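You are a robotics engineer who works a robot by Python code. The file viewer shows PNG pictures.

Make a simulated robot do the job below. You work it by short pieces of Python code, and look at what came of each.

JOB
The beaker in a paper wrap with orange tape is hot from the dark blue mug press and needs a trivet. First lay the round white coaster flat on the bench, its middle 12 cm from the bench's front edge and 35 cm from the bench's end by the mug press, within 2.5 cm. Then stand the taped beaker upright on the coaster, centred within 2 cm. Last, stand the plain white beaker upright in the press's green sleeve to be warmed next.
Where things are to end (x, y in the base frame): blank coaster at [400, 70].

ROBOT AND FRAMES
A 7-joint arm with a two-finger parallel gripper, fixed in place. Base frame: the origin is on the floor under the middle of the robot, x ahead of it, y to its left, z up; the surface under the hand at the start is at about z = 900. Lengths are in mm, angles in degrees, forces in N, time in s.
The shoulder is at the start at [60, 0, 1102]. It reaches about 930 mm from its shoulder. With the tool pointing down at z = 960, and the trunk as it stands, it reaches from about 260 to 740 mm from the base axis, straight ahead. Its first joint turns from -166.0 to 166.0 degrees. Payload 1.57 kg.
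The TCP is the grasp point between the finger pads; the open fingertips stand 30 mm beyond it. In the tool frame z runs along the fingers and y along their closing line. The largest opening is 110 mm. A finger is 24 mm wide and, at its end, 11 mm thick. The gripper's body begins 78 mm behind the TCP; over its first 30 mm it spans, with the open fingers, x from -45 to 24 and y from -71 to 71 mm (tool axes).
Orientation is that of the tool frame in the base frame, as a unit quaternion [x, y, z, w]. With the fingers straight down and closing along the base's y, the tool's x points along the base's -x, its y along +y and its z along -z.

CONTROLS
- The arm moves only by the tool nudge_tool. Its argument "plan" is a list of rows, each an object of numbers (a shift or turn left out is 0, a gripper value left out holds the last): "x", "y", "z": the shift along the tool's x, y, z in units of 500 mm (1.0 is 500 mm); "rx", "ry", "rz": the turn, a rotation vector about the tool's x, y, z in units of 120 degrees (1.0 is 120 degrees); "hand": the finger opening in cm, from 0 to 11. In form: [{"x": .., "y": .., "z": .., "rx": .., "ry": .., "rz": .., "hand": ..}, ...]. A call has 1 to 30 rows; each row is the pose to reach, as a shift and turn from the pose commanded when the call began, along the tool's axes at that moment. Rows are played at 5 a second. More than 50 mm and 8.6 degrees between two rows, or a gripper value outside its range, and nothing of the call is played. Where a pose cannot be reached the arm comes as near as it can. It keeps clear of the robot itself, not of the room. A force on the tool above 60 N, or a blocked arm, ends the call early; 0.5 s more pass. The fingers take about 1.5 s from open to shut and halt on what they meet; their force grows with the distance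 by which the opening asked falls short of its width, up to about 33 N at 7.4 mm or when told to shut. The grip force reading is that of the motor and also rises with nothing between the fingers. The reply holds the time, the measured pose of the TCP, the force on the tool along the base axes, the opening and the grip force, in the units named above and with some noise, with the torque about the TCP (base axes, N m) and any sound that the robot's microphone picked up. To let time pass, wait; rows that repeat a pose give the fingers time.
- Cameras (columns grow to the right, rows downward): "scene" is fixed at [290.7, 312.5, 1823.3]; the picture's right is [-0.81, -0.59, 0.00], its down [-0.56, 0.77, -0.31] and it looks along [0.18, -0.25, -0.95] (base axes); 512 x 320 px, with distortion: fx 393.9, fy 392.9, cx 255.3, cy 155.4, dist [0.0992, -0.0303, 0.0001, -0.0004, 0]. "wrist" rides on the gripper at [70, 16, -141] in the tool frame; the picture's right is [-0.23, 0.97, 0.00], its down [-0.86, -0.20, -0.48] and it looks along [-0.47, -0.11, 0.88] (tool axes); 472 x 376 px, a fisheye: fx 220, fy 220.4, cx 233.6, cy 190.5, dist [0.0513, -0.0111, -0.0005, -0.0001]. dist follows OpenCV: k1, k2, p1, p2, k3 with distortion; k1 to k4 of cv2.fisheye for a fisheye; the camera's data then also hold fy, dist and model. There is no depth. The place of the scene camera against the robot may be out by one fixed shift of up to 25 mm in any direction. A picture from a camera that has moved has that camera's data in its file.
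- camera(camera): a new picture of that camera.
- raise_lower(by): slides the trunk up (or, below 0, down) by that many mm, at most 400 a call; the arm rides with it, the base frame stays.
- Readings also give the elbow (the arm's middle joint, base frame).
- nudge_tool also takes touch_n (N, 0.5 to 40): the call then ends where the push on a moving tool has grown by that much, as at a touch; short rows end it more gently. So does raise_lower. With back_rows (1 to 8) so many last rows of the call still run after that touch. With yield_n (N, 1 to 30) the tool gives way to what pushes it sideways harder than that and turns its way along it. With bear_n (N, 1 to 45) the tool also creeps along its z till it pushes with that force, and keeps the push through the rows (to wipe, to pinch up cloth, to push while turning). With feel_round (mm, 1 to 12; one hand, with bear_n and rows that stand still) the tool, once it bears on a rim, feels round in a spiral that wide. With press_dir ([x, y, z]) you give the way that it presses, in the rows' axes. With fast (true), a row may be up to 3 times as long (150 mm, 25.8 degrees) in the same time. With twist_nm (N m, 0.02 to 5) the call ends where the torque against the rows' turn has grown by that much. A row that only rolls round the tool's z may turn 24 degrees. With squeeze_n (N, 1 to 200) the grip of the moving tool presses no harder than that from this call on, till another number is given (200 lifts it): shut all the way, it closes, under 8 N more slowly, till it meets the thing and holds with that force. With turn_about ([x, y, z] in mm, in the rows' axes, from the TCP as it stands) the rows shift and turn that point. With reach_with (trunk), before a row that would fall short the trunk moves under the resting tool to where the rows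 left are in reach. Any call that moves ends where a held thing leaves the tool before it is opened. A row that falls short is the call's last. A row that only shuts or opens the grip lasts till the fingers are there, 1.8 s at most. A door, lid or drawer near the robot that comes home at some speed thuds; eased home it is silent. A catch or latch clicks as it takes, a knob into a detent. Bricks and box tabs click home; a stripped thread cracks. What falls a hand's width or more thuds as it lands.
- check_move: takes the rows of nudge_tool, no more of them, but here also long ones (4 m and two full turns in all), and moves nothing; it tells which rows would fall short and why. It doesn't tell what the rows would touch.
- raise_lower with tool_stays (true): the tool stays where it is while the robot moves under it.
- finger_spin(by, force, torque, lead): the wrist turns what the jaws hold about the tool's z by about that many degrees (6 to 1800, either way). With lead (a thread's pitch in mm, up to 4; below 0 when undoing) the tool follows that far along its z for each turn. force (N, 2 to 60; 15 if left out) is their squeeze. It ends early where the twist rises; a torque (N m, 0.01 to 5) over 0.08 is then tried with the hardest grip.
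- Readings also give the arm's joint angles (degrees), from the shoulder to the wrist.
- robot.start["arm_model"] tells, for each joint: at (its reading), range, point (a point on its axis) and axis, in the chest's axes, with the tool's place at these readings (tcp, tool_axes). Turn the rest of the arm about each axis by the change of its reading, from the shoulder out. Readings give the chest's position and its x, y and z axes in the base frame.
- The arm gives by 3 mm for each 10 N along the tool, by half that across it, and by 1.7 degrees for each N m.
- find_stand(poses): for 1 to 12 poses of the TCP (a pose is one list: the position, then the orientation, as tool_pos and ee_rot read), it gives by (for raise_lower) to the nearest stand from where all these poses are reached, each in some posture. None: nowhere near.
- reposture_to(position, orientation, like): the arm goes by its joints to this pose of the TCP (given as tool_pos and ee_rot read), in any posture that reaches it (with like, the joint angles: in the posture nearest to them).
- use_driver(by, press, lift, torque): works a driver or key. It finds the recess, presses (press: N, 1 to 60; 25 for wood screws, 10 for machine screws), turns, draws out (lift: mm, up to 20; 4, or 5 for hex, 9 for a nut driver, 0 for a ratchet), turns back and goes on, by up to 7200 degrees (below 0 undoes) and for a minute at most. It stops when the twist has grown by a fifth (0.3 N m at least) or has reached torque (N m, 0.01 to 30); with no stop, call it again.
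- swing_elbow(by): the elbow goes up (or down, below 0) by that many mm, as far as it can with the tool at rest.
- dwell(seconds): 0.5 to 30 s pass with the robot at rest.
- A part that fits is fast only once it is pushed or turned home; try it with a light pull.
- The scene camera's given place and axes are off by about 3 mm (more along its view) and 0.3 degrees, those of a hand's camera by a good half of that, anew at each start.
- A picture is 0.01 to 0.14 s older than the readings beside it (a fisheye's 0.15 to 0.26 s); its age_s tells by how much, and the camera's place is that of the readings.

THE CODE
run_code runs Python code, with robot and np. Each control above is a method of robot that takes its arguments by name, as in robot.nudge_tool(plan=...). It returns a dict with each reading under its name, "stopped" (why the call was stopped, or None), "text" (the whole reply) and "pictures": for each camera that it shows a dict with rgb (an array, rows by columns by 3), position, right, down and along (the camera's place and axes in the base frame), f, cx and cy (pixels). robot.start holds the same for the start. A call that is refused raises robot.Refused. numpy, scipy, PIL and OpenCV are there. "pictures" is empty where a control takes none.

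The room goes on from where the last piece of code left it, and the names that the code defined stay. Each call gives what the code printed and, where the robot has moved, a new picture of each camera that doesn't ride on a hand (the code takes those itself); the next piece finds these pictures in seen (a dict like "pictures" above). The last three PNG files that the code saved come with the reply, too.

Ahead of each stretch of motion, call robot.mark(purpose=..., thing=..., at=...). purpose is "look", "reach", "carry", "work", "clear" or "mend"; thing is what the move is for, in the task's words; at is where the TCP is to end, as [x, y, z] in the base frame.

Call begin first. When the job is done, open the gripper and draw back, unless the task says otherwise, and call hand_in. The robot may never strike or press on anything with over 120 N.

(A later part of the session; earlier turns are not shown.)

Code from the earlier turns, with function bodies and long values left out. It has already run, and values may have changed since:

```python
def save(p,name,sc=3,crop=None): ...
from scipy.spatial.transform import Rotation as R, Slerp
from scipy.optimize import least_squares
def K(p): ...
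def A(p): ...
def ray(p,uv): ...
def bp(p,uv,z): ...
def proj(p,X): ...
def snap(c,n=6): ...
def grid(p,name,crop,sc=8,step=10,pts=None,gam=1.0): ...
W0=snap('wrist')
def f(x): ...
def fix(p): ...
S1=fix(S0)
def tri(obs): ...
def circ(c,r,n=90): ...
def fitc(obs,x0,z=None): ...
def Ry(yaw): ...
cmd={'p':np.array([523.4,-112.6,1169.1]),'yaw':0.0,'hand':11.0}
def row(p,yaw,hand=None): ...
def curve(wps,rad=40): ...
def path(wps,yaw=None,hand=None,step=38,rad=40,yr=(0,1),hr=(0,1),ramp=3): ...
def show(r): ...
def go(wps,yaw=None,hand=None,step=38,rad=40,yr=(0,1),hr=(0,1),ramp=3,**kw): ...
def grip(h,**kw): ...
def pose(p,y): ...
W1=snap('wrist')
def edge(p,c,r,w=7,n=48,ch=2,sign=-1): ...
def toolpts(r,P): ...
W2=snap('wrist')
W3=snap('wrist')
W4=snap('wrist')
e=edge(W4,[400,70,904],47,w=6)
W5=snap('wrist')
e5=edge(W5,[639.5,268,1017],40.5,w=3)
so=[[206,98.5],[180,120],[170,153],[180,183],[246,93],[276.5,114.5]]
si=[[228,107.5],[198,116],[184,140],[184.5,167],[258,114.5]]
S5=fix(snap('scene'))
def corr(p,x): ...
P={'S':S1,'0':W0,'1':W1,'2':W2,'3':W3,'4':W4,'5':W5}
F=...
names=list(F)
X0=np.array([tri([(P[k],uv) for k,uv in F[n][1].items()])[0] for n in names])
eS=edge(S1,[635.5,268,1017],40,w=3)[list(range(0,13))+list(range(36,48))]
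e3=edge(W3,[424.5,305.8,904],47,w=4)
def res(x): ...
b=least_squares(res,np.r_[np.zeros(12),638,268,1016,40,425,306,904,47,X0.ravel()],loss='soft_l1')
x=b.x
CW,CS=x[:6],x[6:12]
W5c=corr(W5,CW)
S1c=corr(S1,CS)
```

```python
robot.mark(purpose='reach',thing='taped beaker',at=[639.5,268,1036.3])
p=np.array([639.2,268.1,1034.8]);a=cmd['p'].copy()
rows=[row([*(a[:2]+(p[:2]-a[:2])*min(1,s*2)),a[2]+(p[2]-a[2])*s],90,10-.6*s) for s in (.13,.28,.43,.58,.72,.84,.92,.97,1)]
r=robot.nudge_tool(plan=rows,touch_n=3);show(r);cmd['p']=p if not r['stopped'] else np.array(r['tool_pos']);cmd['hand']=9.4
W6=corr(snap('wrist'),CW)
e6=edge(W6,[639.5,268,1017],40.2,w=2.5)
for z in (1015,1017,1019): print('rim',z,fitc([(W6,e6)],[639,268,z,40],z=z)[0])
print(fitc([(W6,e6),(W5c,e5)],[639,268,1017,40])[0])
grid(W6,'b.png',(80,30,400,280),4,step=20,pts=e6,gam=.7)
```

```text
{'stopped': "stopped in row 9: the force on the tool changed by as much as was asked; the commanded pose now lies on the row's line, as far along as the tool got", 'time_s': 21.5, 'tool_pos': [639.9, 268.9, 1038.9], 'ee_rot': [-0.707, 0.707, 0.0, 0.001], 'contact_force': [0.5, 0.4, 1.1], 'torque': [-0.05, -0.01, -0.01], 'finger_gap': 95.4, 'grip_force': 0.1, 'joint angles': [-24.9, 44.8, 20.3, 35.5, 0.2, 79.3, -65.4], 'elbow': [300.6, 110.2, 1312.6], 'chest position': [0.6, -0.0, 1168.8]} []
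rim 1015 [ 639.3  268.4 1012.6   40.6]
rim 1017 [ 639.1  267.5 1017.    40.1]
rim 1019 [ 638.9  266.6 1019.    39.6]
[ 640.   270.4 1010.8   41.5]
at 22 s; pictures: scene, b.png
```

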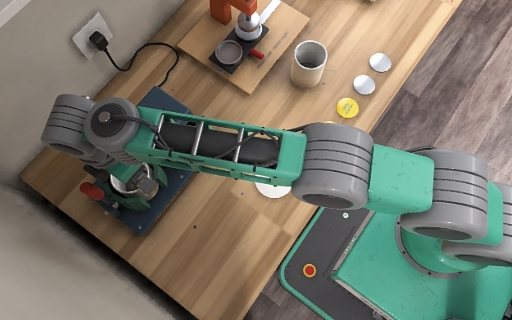

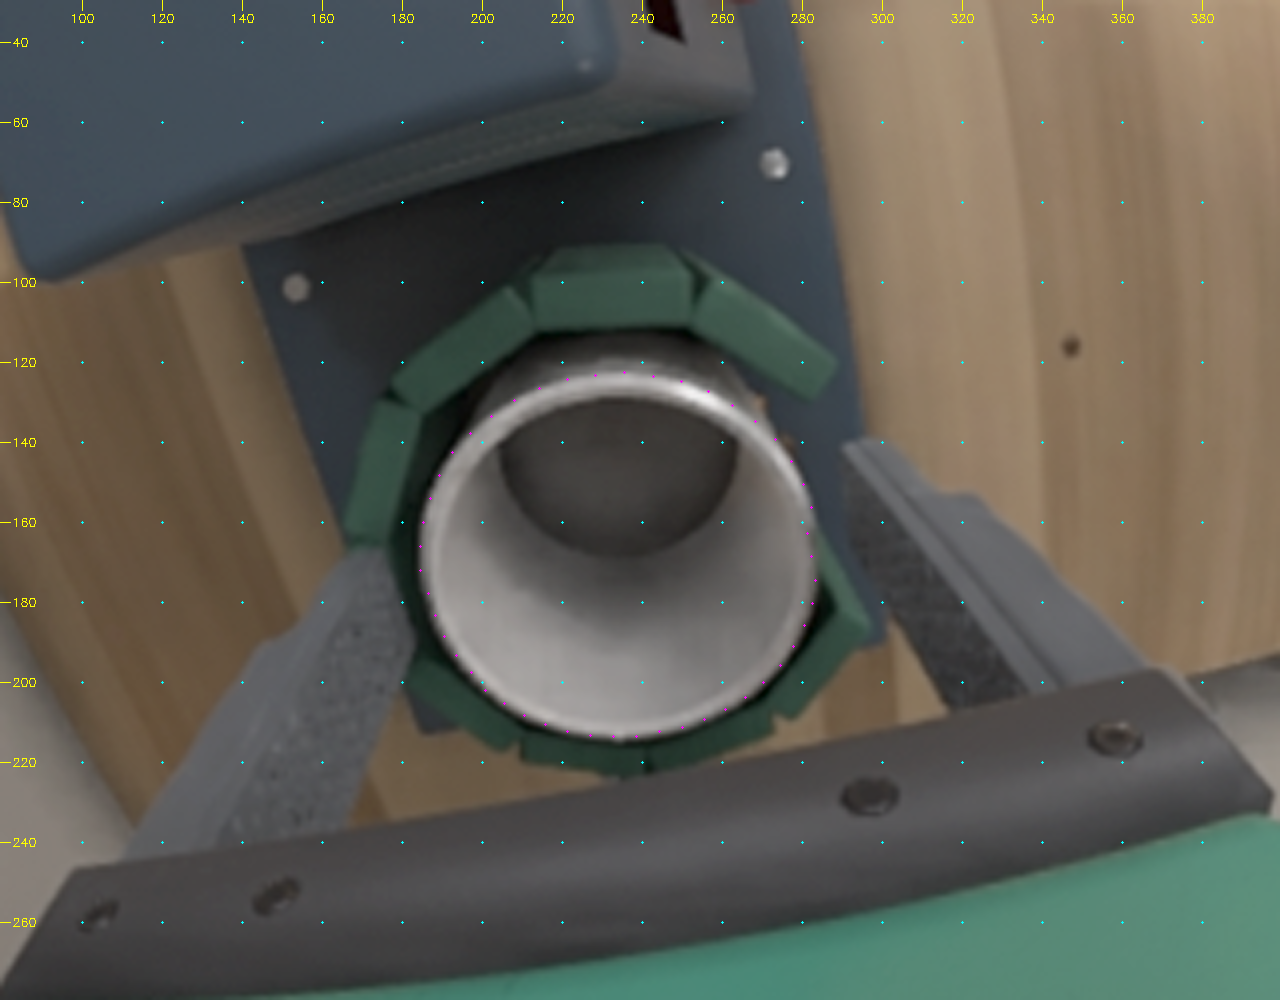

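```python
r=robot.nudge_tool(plan=[{'hand':0},{'hand':0},{'hand':0}],squeeze_n=32);cmd['hand']=0;show(r)
W7=corr(snap('wrist'),CW)
e7=edge(W7,[639.5,268,1017],40.2,w=2.5);print(fitc([(W7,e7)],[639,268,1017,40],z=1017)[0])
grid(W7,'b.png',(130,80,340,250),6,step=20,gam=.7)
```

```text
{'stopped': None, 'time_s': 22.7, 'tool_pos': [639.7, 269.0, 1038.9], 'ee_rot': [-0.707, 0.707, -0.001, 0.001], 'contact_force': [-0.2, -0.3, 0.3], 'torque': [-0.02, -0.04, 0.01], 'finger_gap': 78.1, 'grip_force': 33.3, 'joint angles': [-24.9, 44.7, 20.3, 35.6, 0.6, 79.2, -65.6], 'elbow': [300.6, 110.2, 1312.6], 'chest position': [0.6, -0.0, 1168.8]} []
[ 639.   267.7 1016.4   39.9]
at 23 s; pictures: scene, b.png
```

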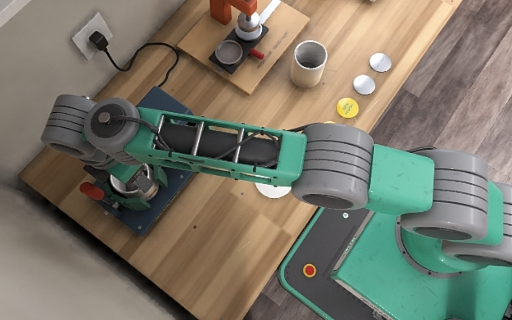

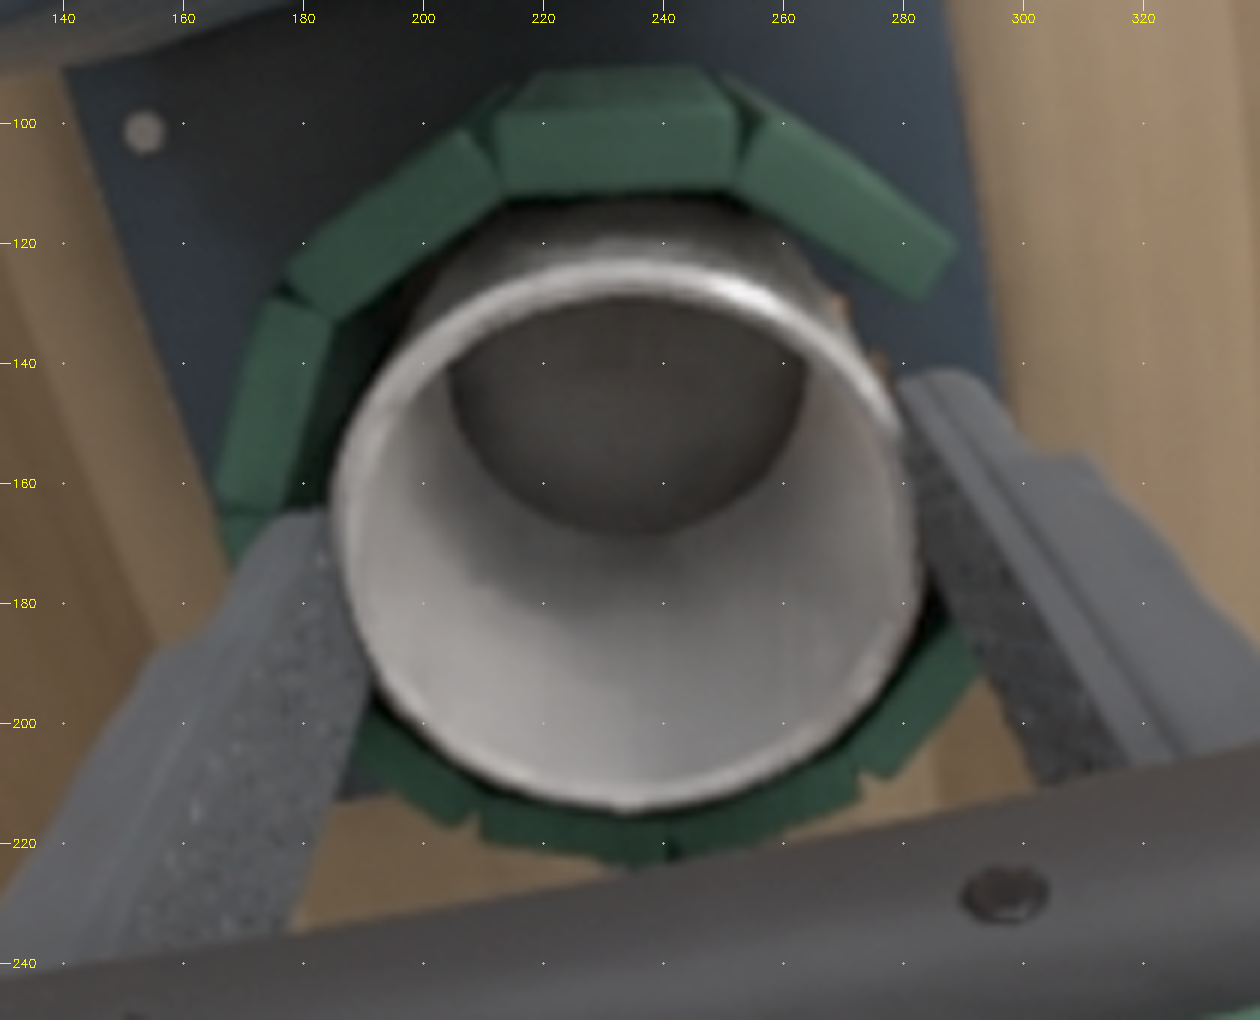

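```python
cmd['p']=np.array([639.2,268.1,1037.8])
print(robot.check_move(plan=[row([639.2,268.1,1140],90),row([639.2,268.1,1150],90)])['text'])
robot.mark(purpose='carry',thing='taped beaker',at=[400,70.5,1021])
r=go([[639.2,268.1,1140]],step=16,ramp=3)
W8=corr(snap('wrist'),CW);z=r['tool_pos'][2]-21.9
e8=edge(W8,[639.5,268,z],40.2,w=2.5);print(fitc([(W8,e8)],[639,268,z,40],z=z)[0])
grid(W8,'b.png',(130,80,340,250),6,step=20,gam=.7,pts=e7)
S8=fix(snap('scene'));grid(S8,'a.png',(20,75,320,245),4,step=20,gam=.7)
```

```text
every row is in reach
{'stopped': None, 'time_s': 25.0, 'tool_pos': [639.8, 269.2, 1141.1], 'ee_rot': [0.708, -0.706, 0.001, 0.0], 'contact_force': [-0.2, 0.5, -1.9], 'torque': [-0.01, 0.01, -0.01], 'finger_gap': 78.1, 'grip_force': 32.4, 'joint angles': [-24.7, 49.8, 8.7, 27.1, -1.6, 94.2, -63.7], 'elbow': [307.4, 112.7, 1320.0], 'chest position': [-0.7, -0.5, 1167.9]} []
[ 638.7  268.2 1119.3   39.9]
at 25 s; pictures: scene, b.png, a.png
```

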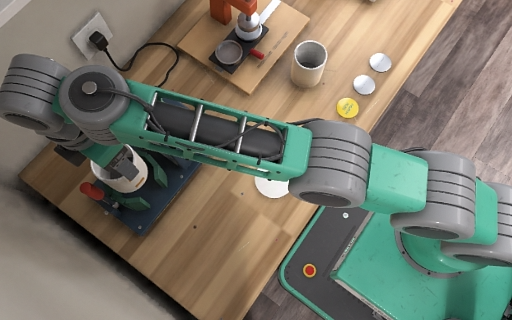

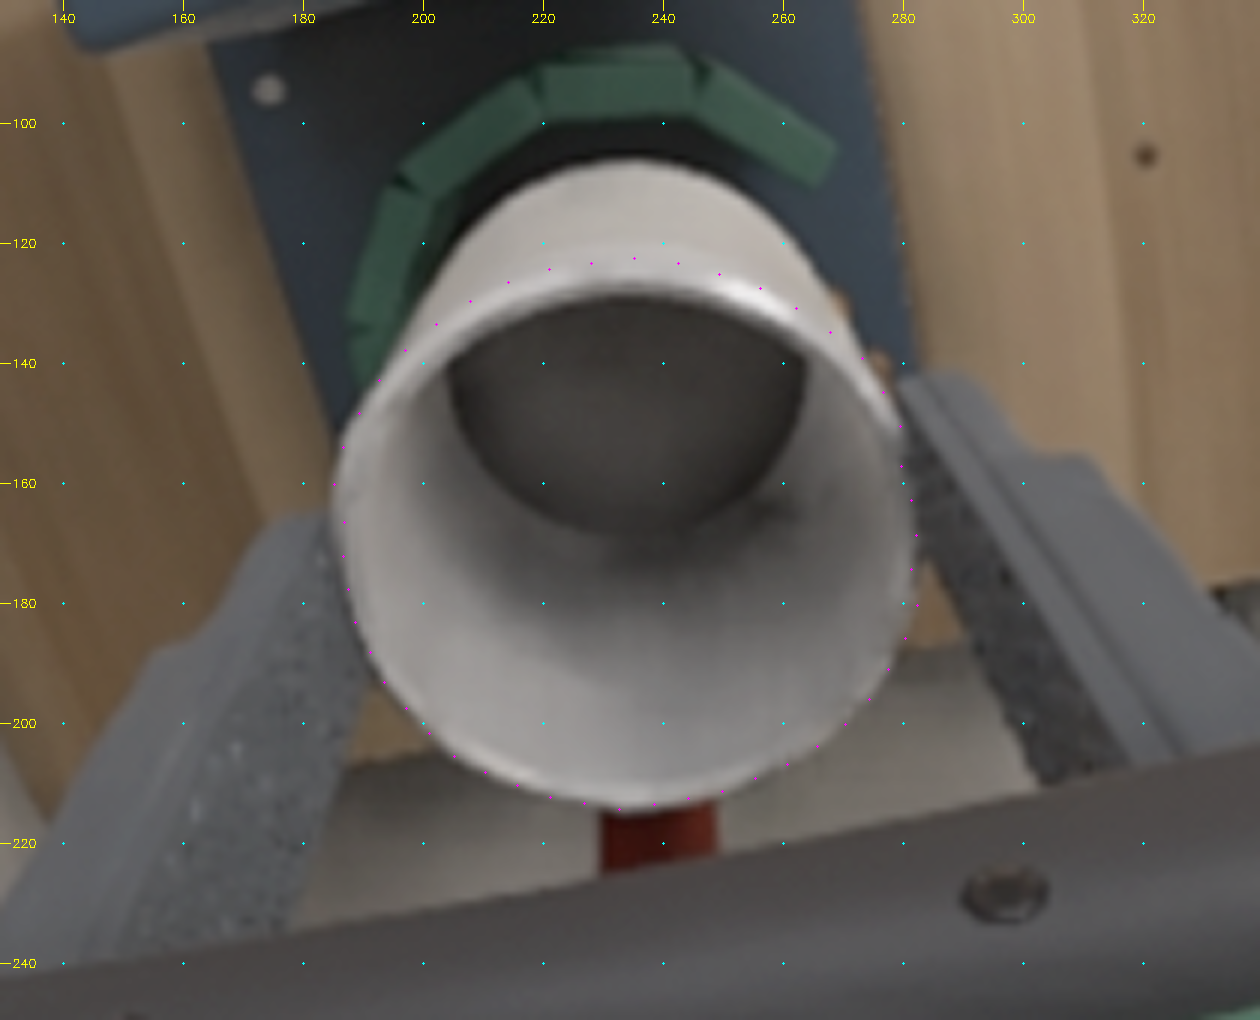

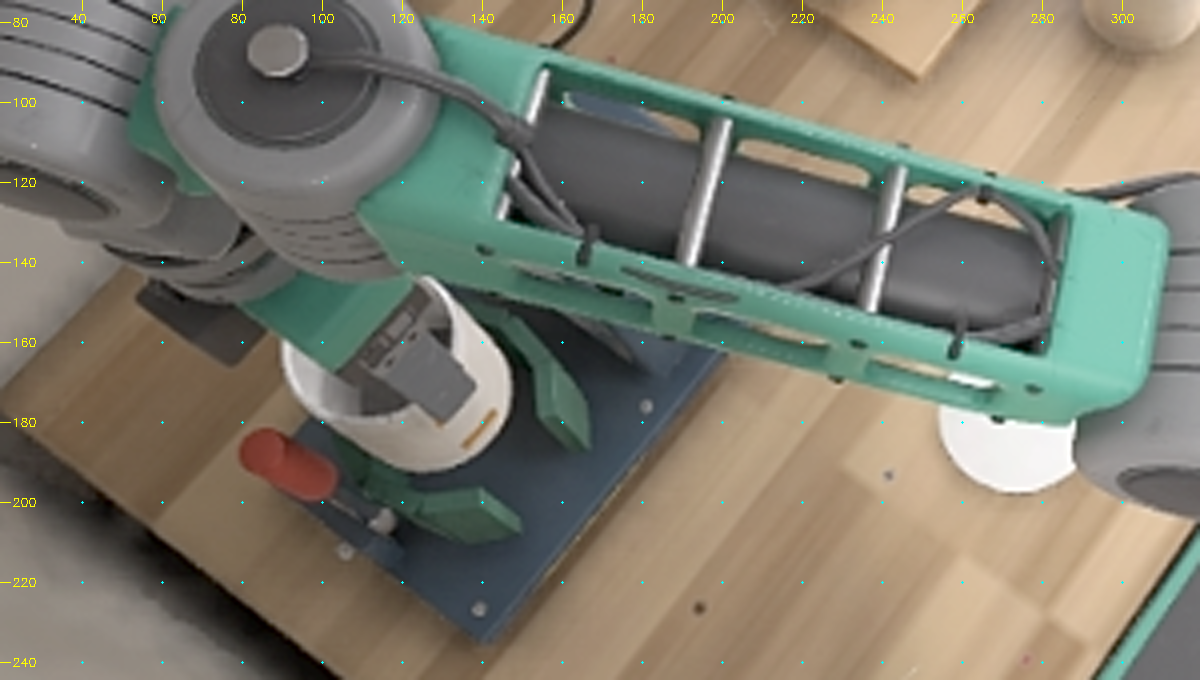

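```python
save(W8,'w8.png',2.5)
r=go([[520,250,1140],[399.8,70.8,1075],[399.8,70.8,1029]],yaw=75,step=30,rad=[50,42],ramp=4,yr=(.2,.85))
W9=corr(snap('wrist'),CW);save(W9,'w.png',2.5)
S9=corr(fix(snap('scene')),CS);grid(S9,'a.png',(220,120,330,220),9,gam=1,pts=proj(S9,circ([401,71,904],47)))
```

```text
{'stopped': None, 'time_s': 29.0, 'tool_pos': [400.2, 71.7, 1029.5], 'ee_rot': [-0.611, 0.792, 0.001, -0.001], 'contact_force': [-0.9, -0.3, -2.5], 'torque': [0.03, 0.01, -0.03], 'finger_gap': 78.1, 'grip_force': 32.6, 'joint angles': [-11.6, -27.4, 47.4, 102.5, -0.2, 57.7, -63.5], 'elbow': [74.7, 3.4, 1439.4], 'chest position': [-0.6, -0.6, 1167.9]} []
at 29 s; pictures: scene, w8.png, w.png, a.png
```

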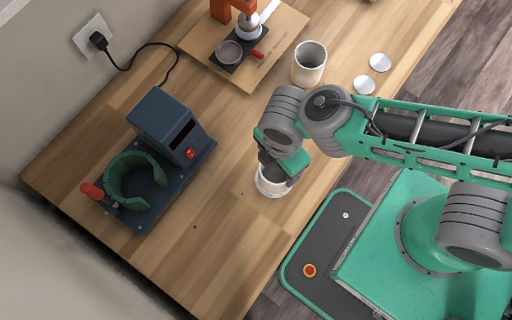

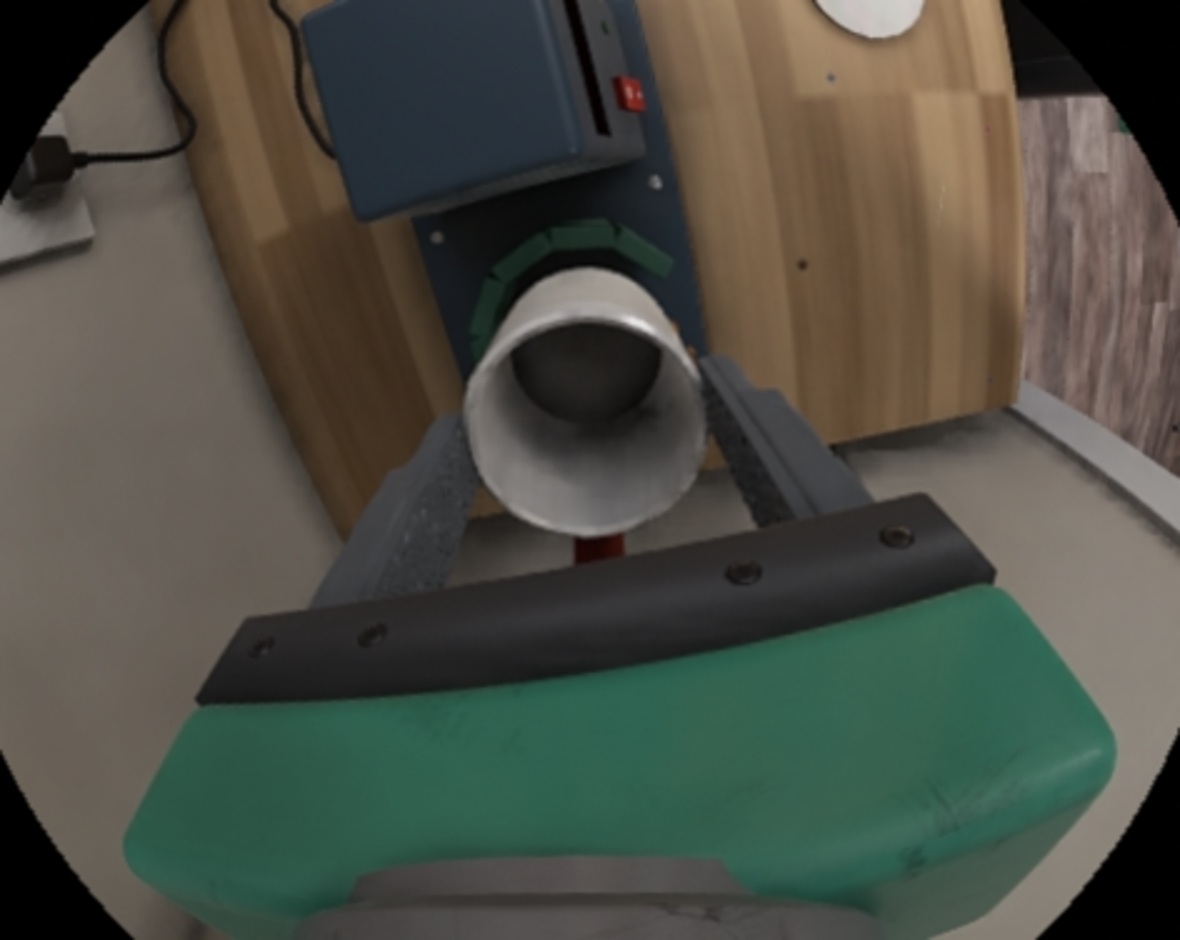

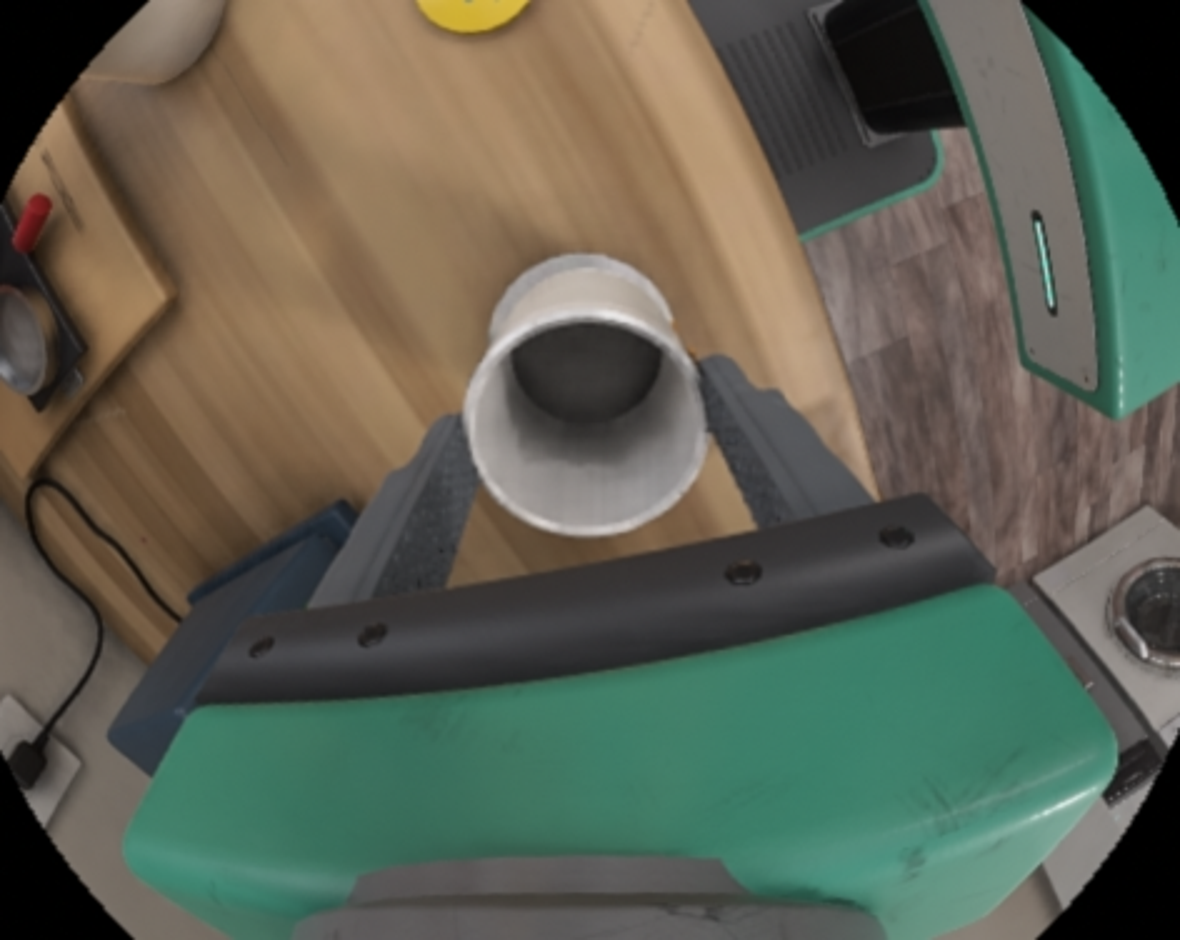

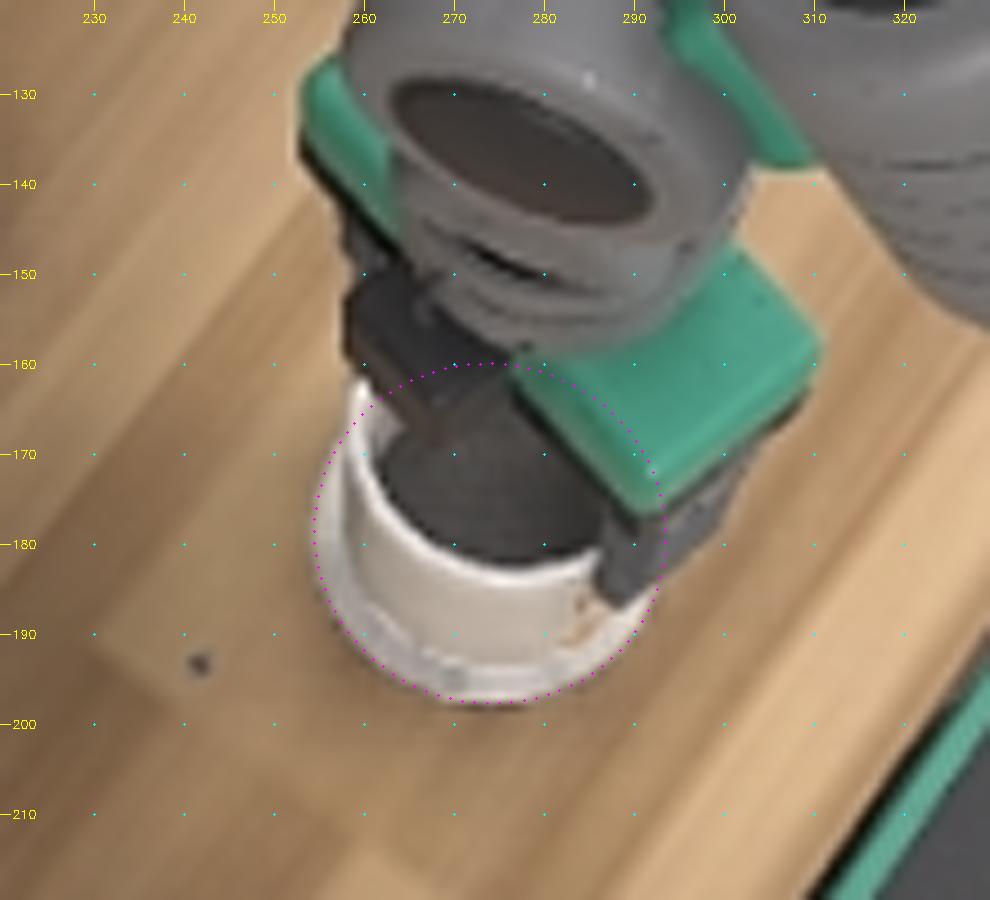

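```python
rows=[row([400.2,70.8,z],75) for z in (1027,1025.3,1024,1023,1022,1021,1020,1019,1018,1017,1016)]
r=robot.nudge_tool(plan=rows,touch_n=3);show(r);cmd['p']=np.array([400.2,70.8,r['tool_pos'][2]-.7 if r['stopped'] else 1016])
S9=corr(fix(snap('scene')),CS)
grid(S9,'a.png',(160,0,400,130),5,step=20,pts=proj(S9,circ([497,-210.5,995],40)))
grid(S9,'b.png',(72,135,182,240),9,gam=.55,pts=np.r_[proj(S9,circ([639.5,268.3,1008],48)),proj(S9,circ([639.5,268.3,921],40))])
```

```text
{'stopped': "stopped in row 8: the force on the tool changed by as much as was asked; the commanded pose now lies on the row's line, as far along as the tool got", 'time_s': 31.0, 'tool_pos': [399.9, 72.0, 1022.0], 'ee_rot': [-0.611, 0.792, 0.002, -0.002], 'contact_force': [-1.3, 0.1, -2.1], 'torque': [-0.01, 0.0, -0.02], 'finger_gap': 78.1, 'grip_force': 33.5, 'joint angles': [-11.6, -27.9, 49.5, 101.6, -0.2, 57.0, -63.4], 'elbow': [77.5, 0.9, 1436.5], 'chest position': [-0.7, -0.6, 1167.9]} []
at 31 s; pictures: scene, a.png, b.png
```

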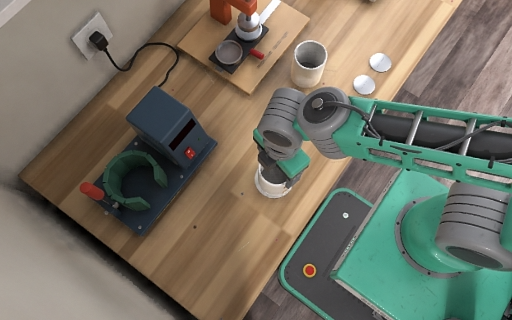

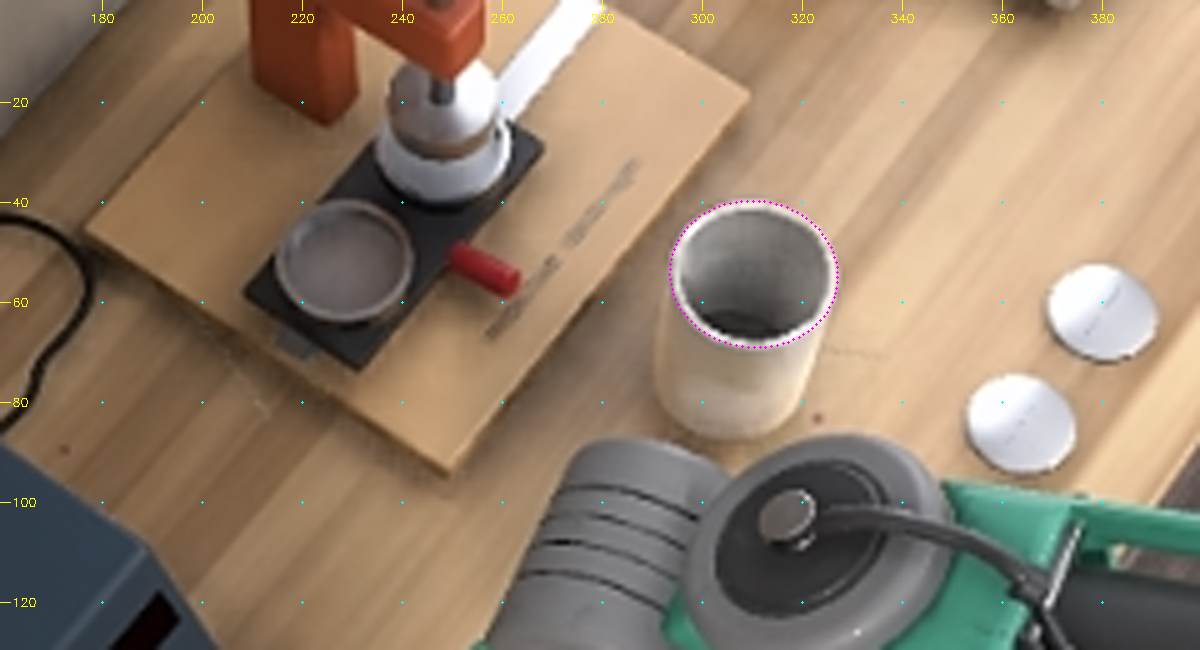

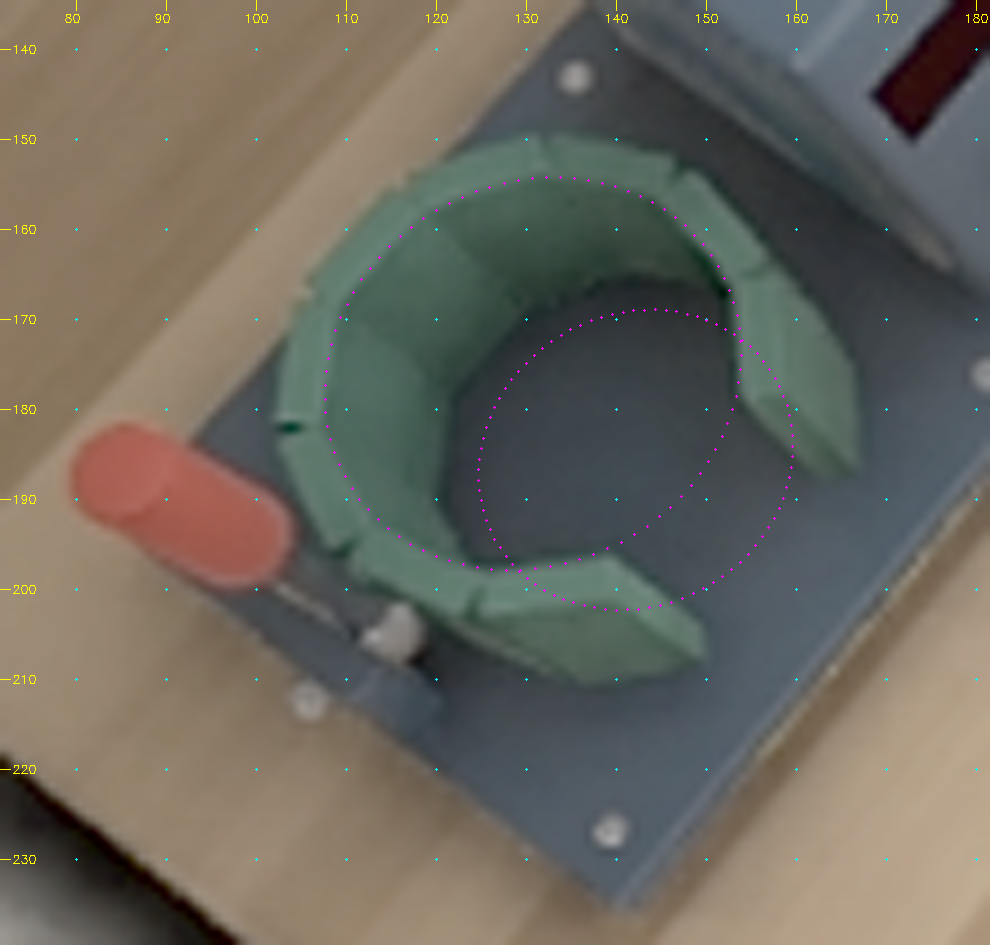

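```python
robot.mark(purpose='clear',thing='taped beaker',at=[400,71,1021])
p=cmd['p']-[0,0,.8]
r=robot.nudge_tool(plan=[row(p,75),row(p,75,10.0)]);show(r);cmd['p']=p;cmd['hand']=10.0
assert r['finger_gap']>95
robot.mark(purpose='reach',thing='plain white beaker',at=[497,-210.5,1018])
r=go([[400.2,70.8,1075],[496.5,-210.5,1075],[496.5,-210.5,1040]],yaw=45,step=36,rad=[34,34],yr=(.15,.9))
W10=corr(snap('wrist'),CW)
e10=edge(W10,[497,-210.5,995],40.2,w=4);print(fitc([(W10,e10)],[497,-210,995,40],z=995))
grid(W10,'b.png',(130,70,340,250),6,step=20,pts=proj(W10,circ([497,-210.5,995],40)))
```

```text
{'stopped': None, 'time_s': 32.1, 'tool_pos': [401.8, 70.6, 1020.0], 'ee_rot': [-0.611, 0.792, 0.002, -0.002], 'contact_force': [-0.2, 0.0, -0.7], 'torque': [0.03, 0.01, -0.02], 'finger_gap': 99.6, 'grip_force': 0.1, 'joint angles': [-11.7, -27.6, 49.6, 101.5, -0.2, 56.8, -63.4], 'elbow': [78.9, 3.7, 1436.4], 'chest position': [-0.7, -0.6, 1167.9]} []
{'stopped': None, 'time_s': 35.1, 'tool_pos': [496.9, -210.1, 1040.6], 'ee_rot': [-0.384, 0.923, 0.001, 0.001], 'contact_force': [0.2, 0.3, 0.4], 'torque': [-0.04, -0.01, 0.0], 'finger_gap': 99.6, 'grip_force': 0.0, 'joint angles': [25.9, 1.3, 41.3, 73.6, -0.6, 63.8, -70.5], 'elbow': [184.4, -60.3, 1414.8], 'chest position': [-0.8, -0.7, 1167.9]} []
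(array([ 496.7, -210.1,  994.7,   39.7]), array([-0. ,  0.5,  0.5, -0.2,  0.3,  0.5,  0.2,  0.7,  0.3, -0.1,  0.1,
        0. , -0. ,  0.1,  0.4,  0.4, -0.7, -1.6, -0.6, -0.4, -0.4, -0.4,
        0.3,  1.3,  3.3, -0.7, -1.3, -1. , -1. , -0.9, -1. , -1.1,  4.2,
        2.5,  0.5, -0.3, -0.5, -0.7, -0.4, -0.3, -0.2,  0. , -0.2, -0.4,
       -0.7, -0.4, -0.4, -0.1]))
at 35 s; pictures: scene, b.png
```

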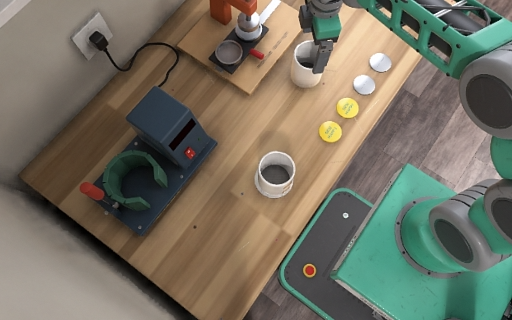

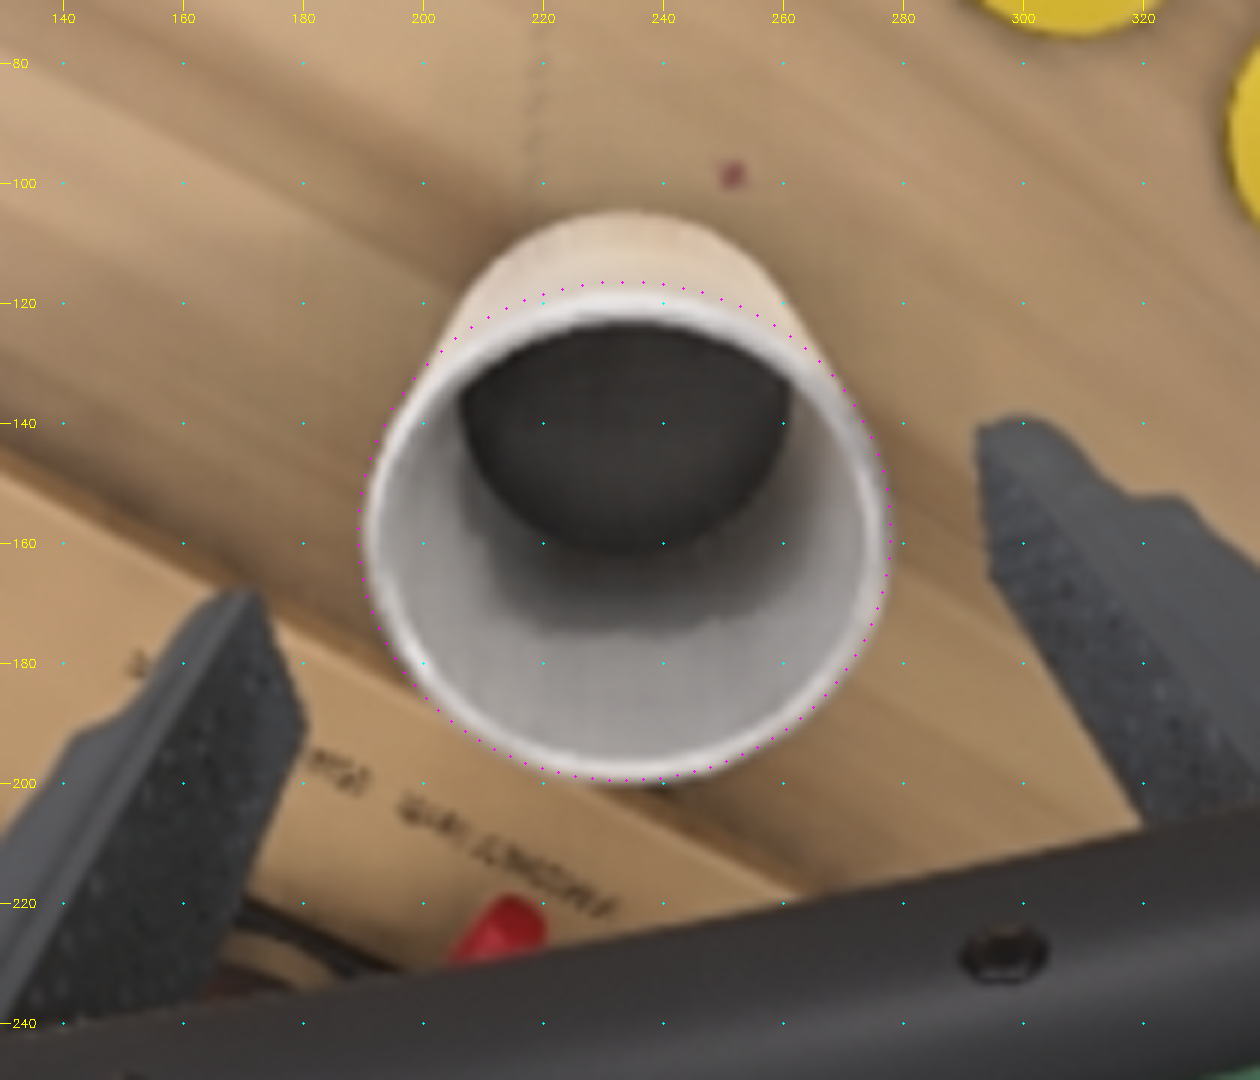

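```python
r=go([[496.7,-210.2,1016.6]],hand=9.2,step=10,ramp=2)
W11=corr(snap('wrist',2),CW)
e11=edge(W11,[497,-210,995],40,w=4);x,rs=fitc([(W11,e11)],[497,-210,995,40],z=995);print(x,np.median(abs(rs)))
if np.hypot(*(x[:2]-r['tool_pos'][:2]))<2.5 and np.median(abs(rs))<.9:
    r=robot.nudge_tool(plan=[{'hand':0},{'hand':0},{'hand':0}]);cmd['hand']=0;show(r)
W11=corr(snap('wrist'),CW)
grid(W11,'b.png',(130,80,340,250),6,step=20,pts=e7)
```

```text
{'stopped': None, 'time_s': 36.2, 'tool_pos': [497.2, -209.8, 1016.6], 'ee_rot': [-0.384, 0.923, 0.001, 0.001], 'contact_force': [0.8, 0.1, 0.8], 'torque': [-0.03, 0.02, 0.0], 'finger_gap': 92.7, 'grip_force': 0.0, 'joint angles': [25.9, 2.5, 42.6, 74.0, -0.5, 60.9, -70.6], 'elbow': [191.7, -61.6, 1407.7], 'chest position': [-0.8, -0.7, 1167.9]} []
[ 497.3 -209.4 -137.6   39.9] 0.46868638222124304
{'stopped': None, 'time_s': 37.5, 'tool_pos': [497.0, -209.6, 1016.4], 'ee_rot': [-0.385, 0.923, 0.0, 0.002], 'contact_force': [-0.6, -0.1, -0.5], 'torque': [0.02, 0.0, 0.0], 'finger_gap': 79.5, 'grip_force': 33.0, 'joint angles': [25.9, 2.4, 42.6, 74.1, -0.5, 60.8, -70.6], 'elbow': [191.7, -61.6, 1407.7], 'chest position': [-0.8, -0.7, 1167.9]} []
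at 38 s; pictures: scene, b.png
```

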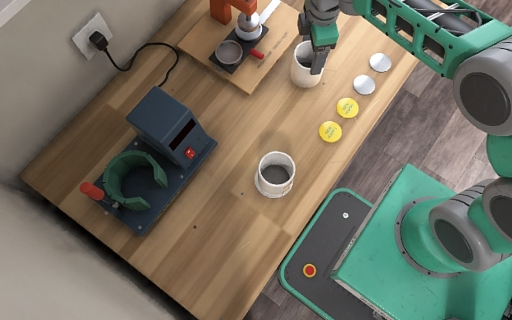

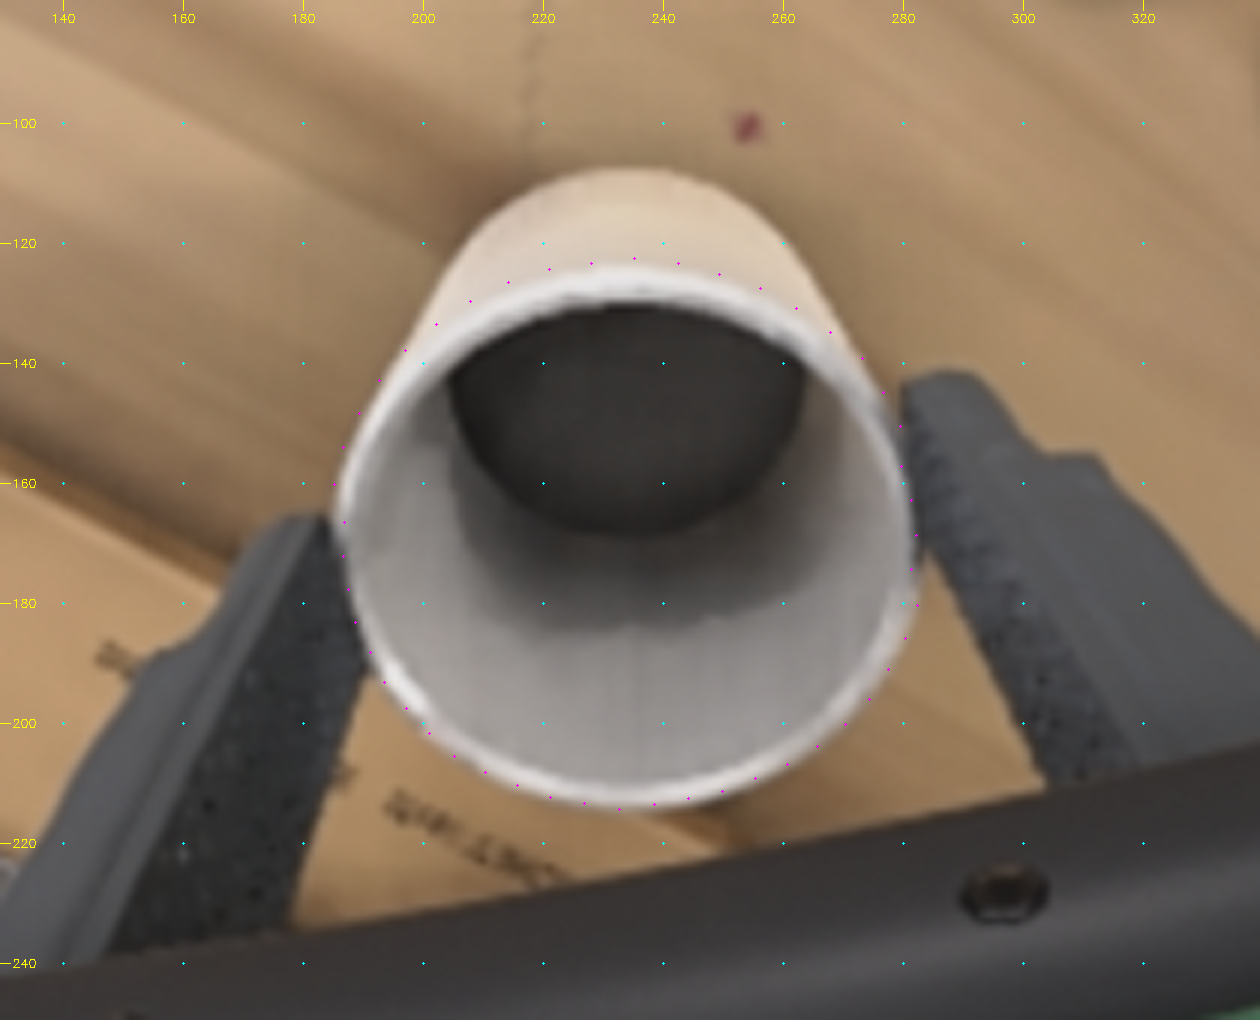

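```python
robot.mark(purpose='carry',thing='plain white beaker',at=[639.6,268.6,1039])
wps=[[496.7,-210.2,1142],[505,266,1142],[639.2,268.1,1140]]
rows,pts,_=path(wps,yaw=90,step=32,rad=[100,100],ramp=4,yr=(.1,.8));print(len(rows),robot.check_move(plan=rows)['text'])
r=go(wps,yaw=90,step=32,rad=[100,100],ramp=4,yr=(.1,.8))
W12=corr(snap('wrist'),CW)
grid(W12,'b.png',(130,80,340,250),6,step=20,gam=.7,pts=np.r_[e7,proj(W12,circ([639.5,268.3,1008],48))])
S12=fix(snap('scene'));grid(S12,'a.png',(20,75,320,245),4,step=20,gam=.7)
```

```text
25 every row is in reach
{'stopped': None, 'time_s': 43.0, 'tool_pos': [639.3, 268.6, 1140.4], 'ee_rot': [0.708, -0.707, 0.0, 0.001], 'contact_force': [-0.4, -0.3, -3.0], 'torque': [-0.03, 0.0, -0.01], 'finger_gap': 79.4, 'grip_force': 33.2, 'joint angles': [-24.8, 50.3, 8.5, 26.5, -0.8, 94.9, -64.5], 'elbow': [306.5, 114.3, 1316.8], 'chest position': [-0.8, -0.5, 1167.9]} []
at 43 s; pictures: scene, b.png, a.png
```

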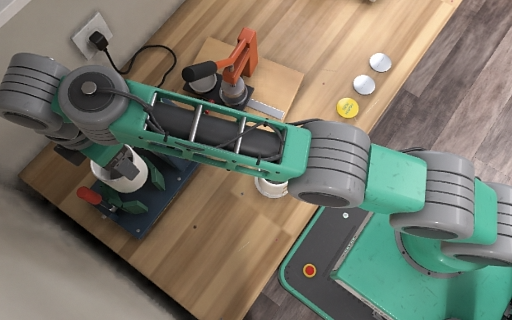

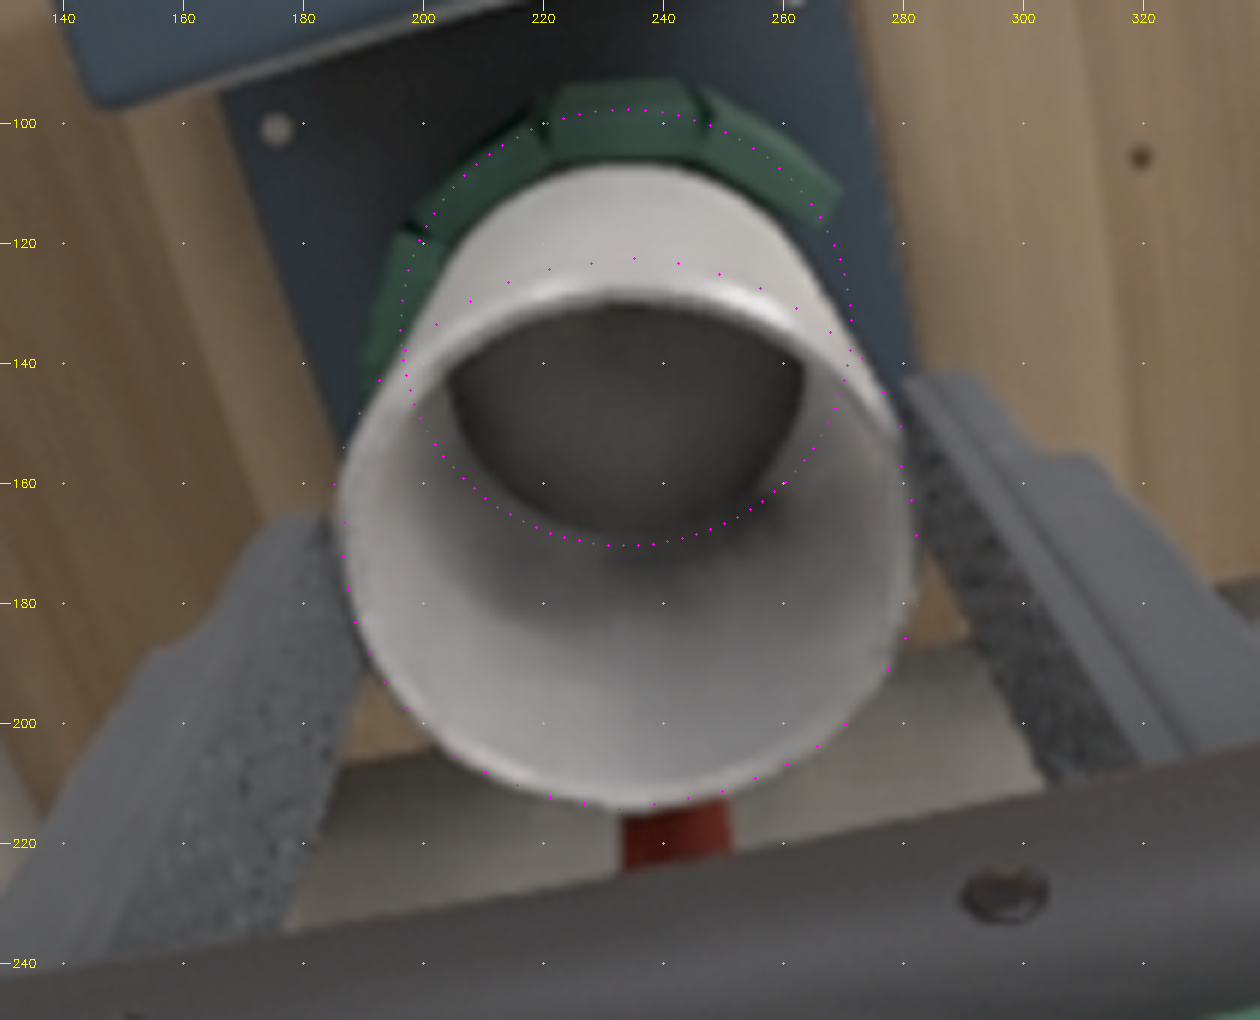

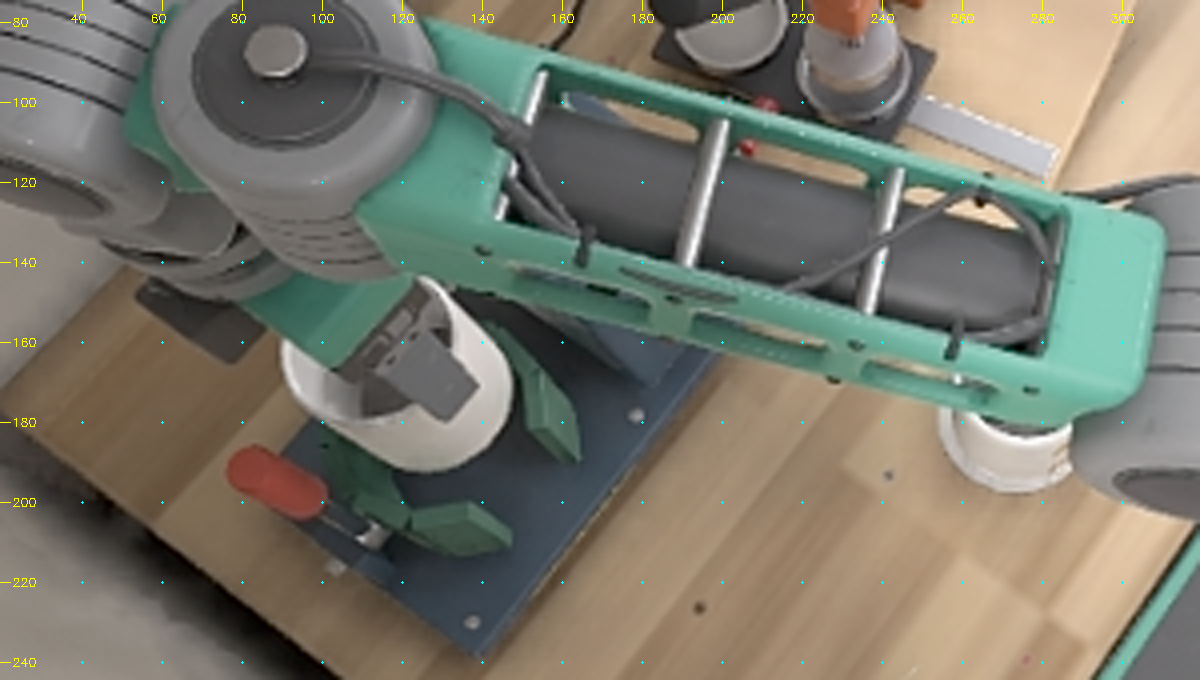

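```python
print(r['text']); print(pts)
S12=corr(fix(snap('scene')),CS)
grid(S12,'a.png',(140,0,330,170),7,gam=.8)
W12=corr(snap('wrist'),CW);save(W12,'w.png',3)
save(W10,'w10.png',3)
```

```text
time_s: 43.0
tool_pos: [639.3, 268.6, 1140.4]
ee_rot: [0.708, -0.707, 0.0, 0.001]
contact_force: [-0.4, -0.3, -3.0]
torque: [-0.03, 0.0, -0.01]
finger_gap: 79.4
grip_force: 33.2
joint angles: [-24.8, 50.3, 8.5, 26.5, -0.8, 94.9, -64.5]
elbow: [306.5, 114.3, 1316.8]
joints allow a turn about the tool's z of: [240.0, -110.0]
the wrist leant on something, up to 5 N
trunk travel left (down, up): [-574.0, 16.0]
chest position: [-0.8, -0.5, 1167.9]
chest axes: [[1.0, 0.0001, -0.0001], [-0.0001, 1.0, -0.0002], [0.0001, 0.0002, 1.0]]
[[ 496.7 -210.2 1021.3]
 [ 496.7 -210.2 1033.8]
 [ 496.7 -209.8 1054.1]
 [ 496.8 -205.1 1081.7]
 [ 497.  -191.6 1109.6]
 [ 497.4 -168.  1129.7]
 [ 497.9 -138.5 1139.6]
 [ 498.5 -107.4 1142. ]
 [ 499.   -76.2 1142. ]
 [ 499.6  -45.  1142. ]
 [ 500.1  -13.8 1142. ]
 [ 500.7   17.4 1142. ]
 [ 501.2   48.6 1142. ]
 [ 501.8   79.9 1142. ]
 [ 502.3  111.1 1142. ]
 [ 502.8  142.3 1142. ]
 [ 503.6  173.5 1142. ]
 [ 508.5  204.3 1141.9]
 [ 521.8  232.3 1141.7]
 [ 544.8  253.1 1141.4]
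 [ 573.9  264.1 1141. ]
 [ 601.7  267.4 1140.6]
 [ 622.   267.8 1140.3]
 [ 634.5  268.  1140.1]
 [ 639.2  268.1 1140. ]]
at 43 s; pictures: a.png, w.png, w10.png
```

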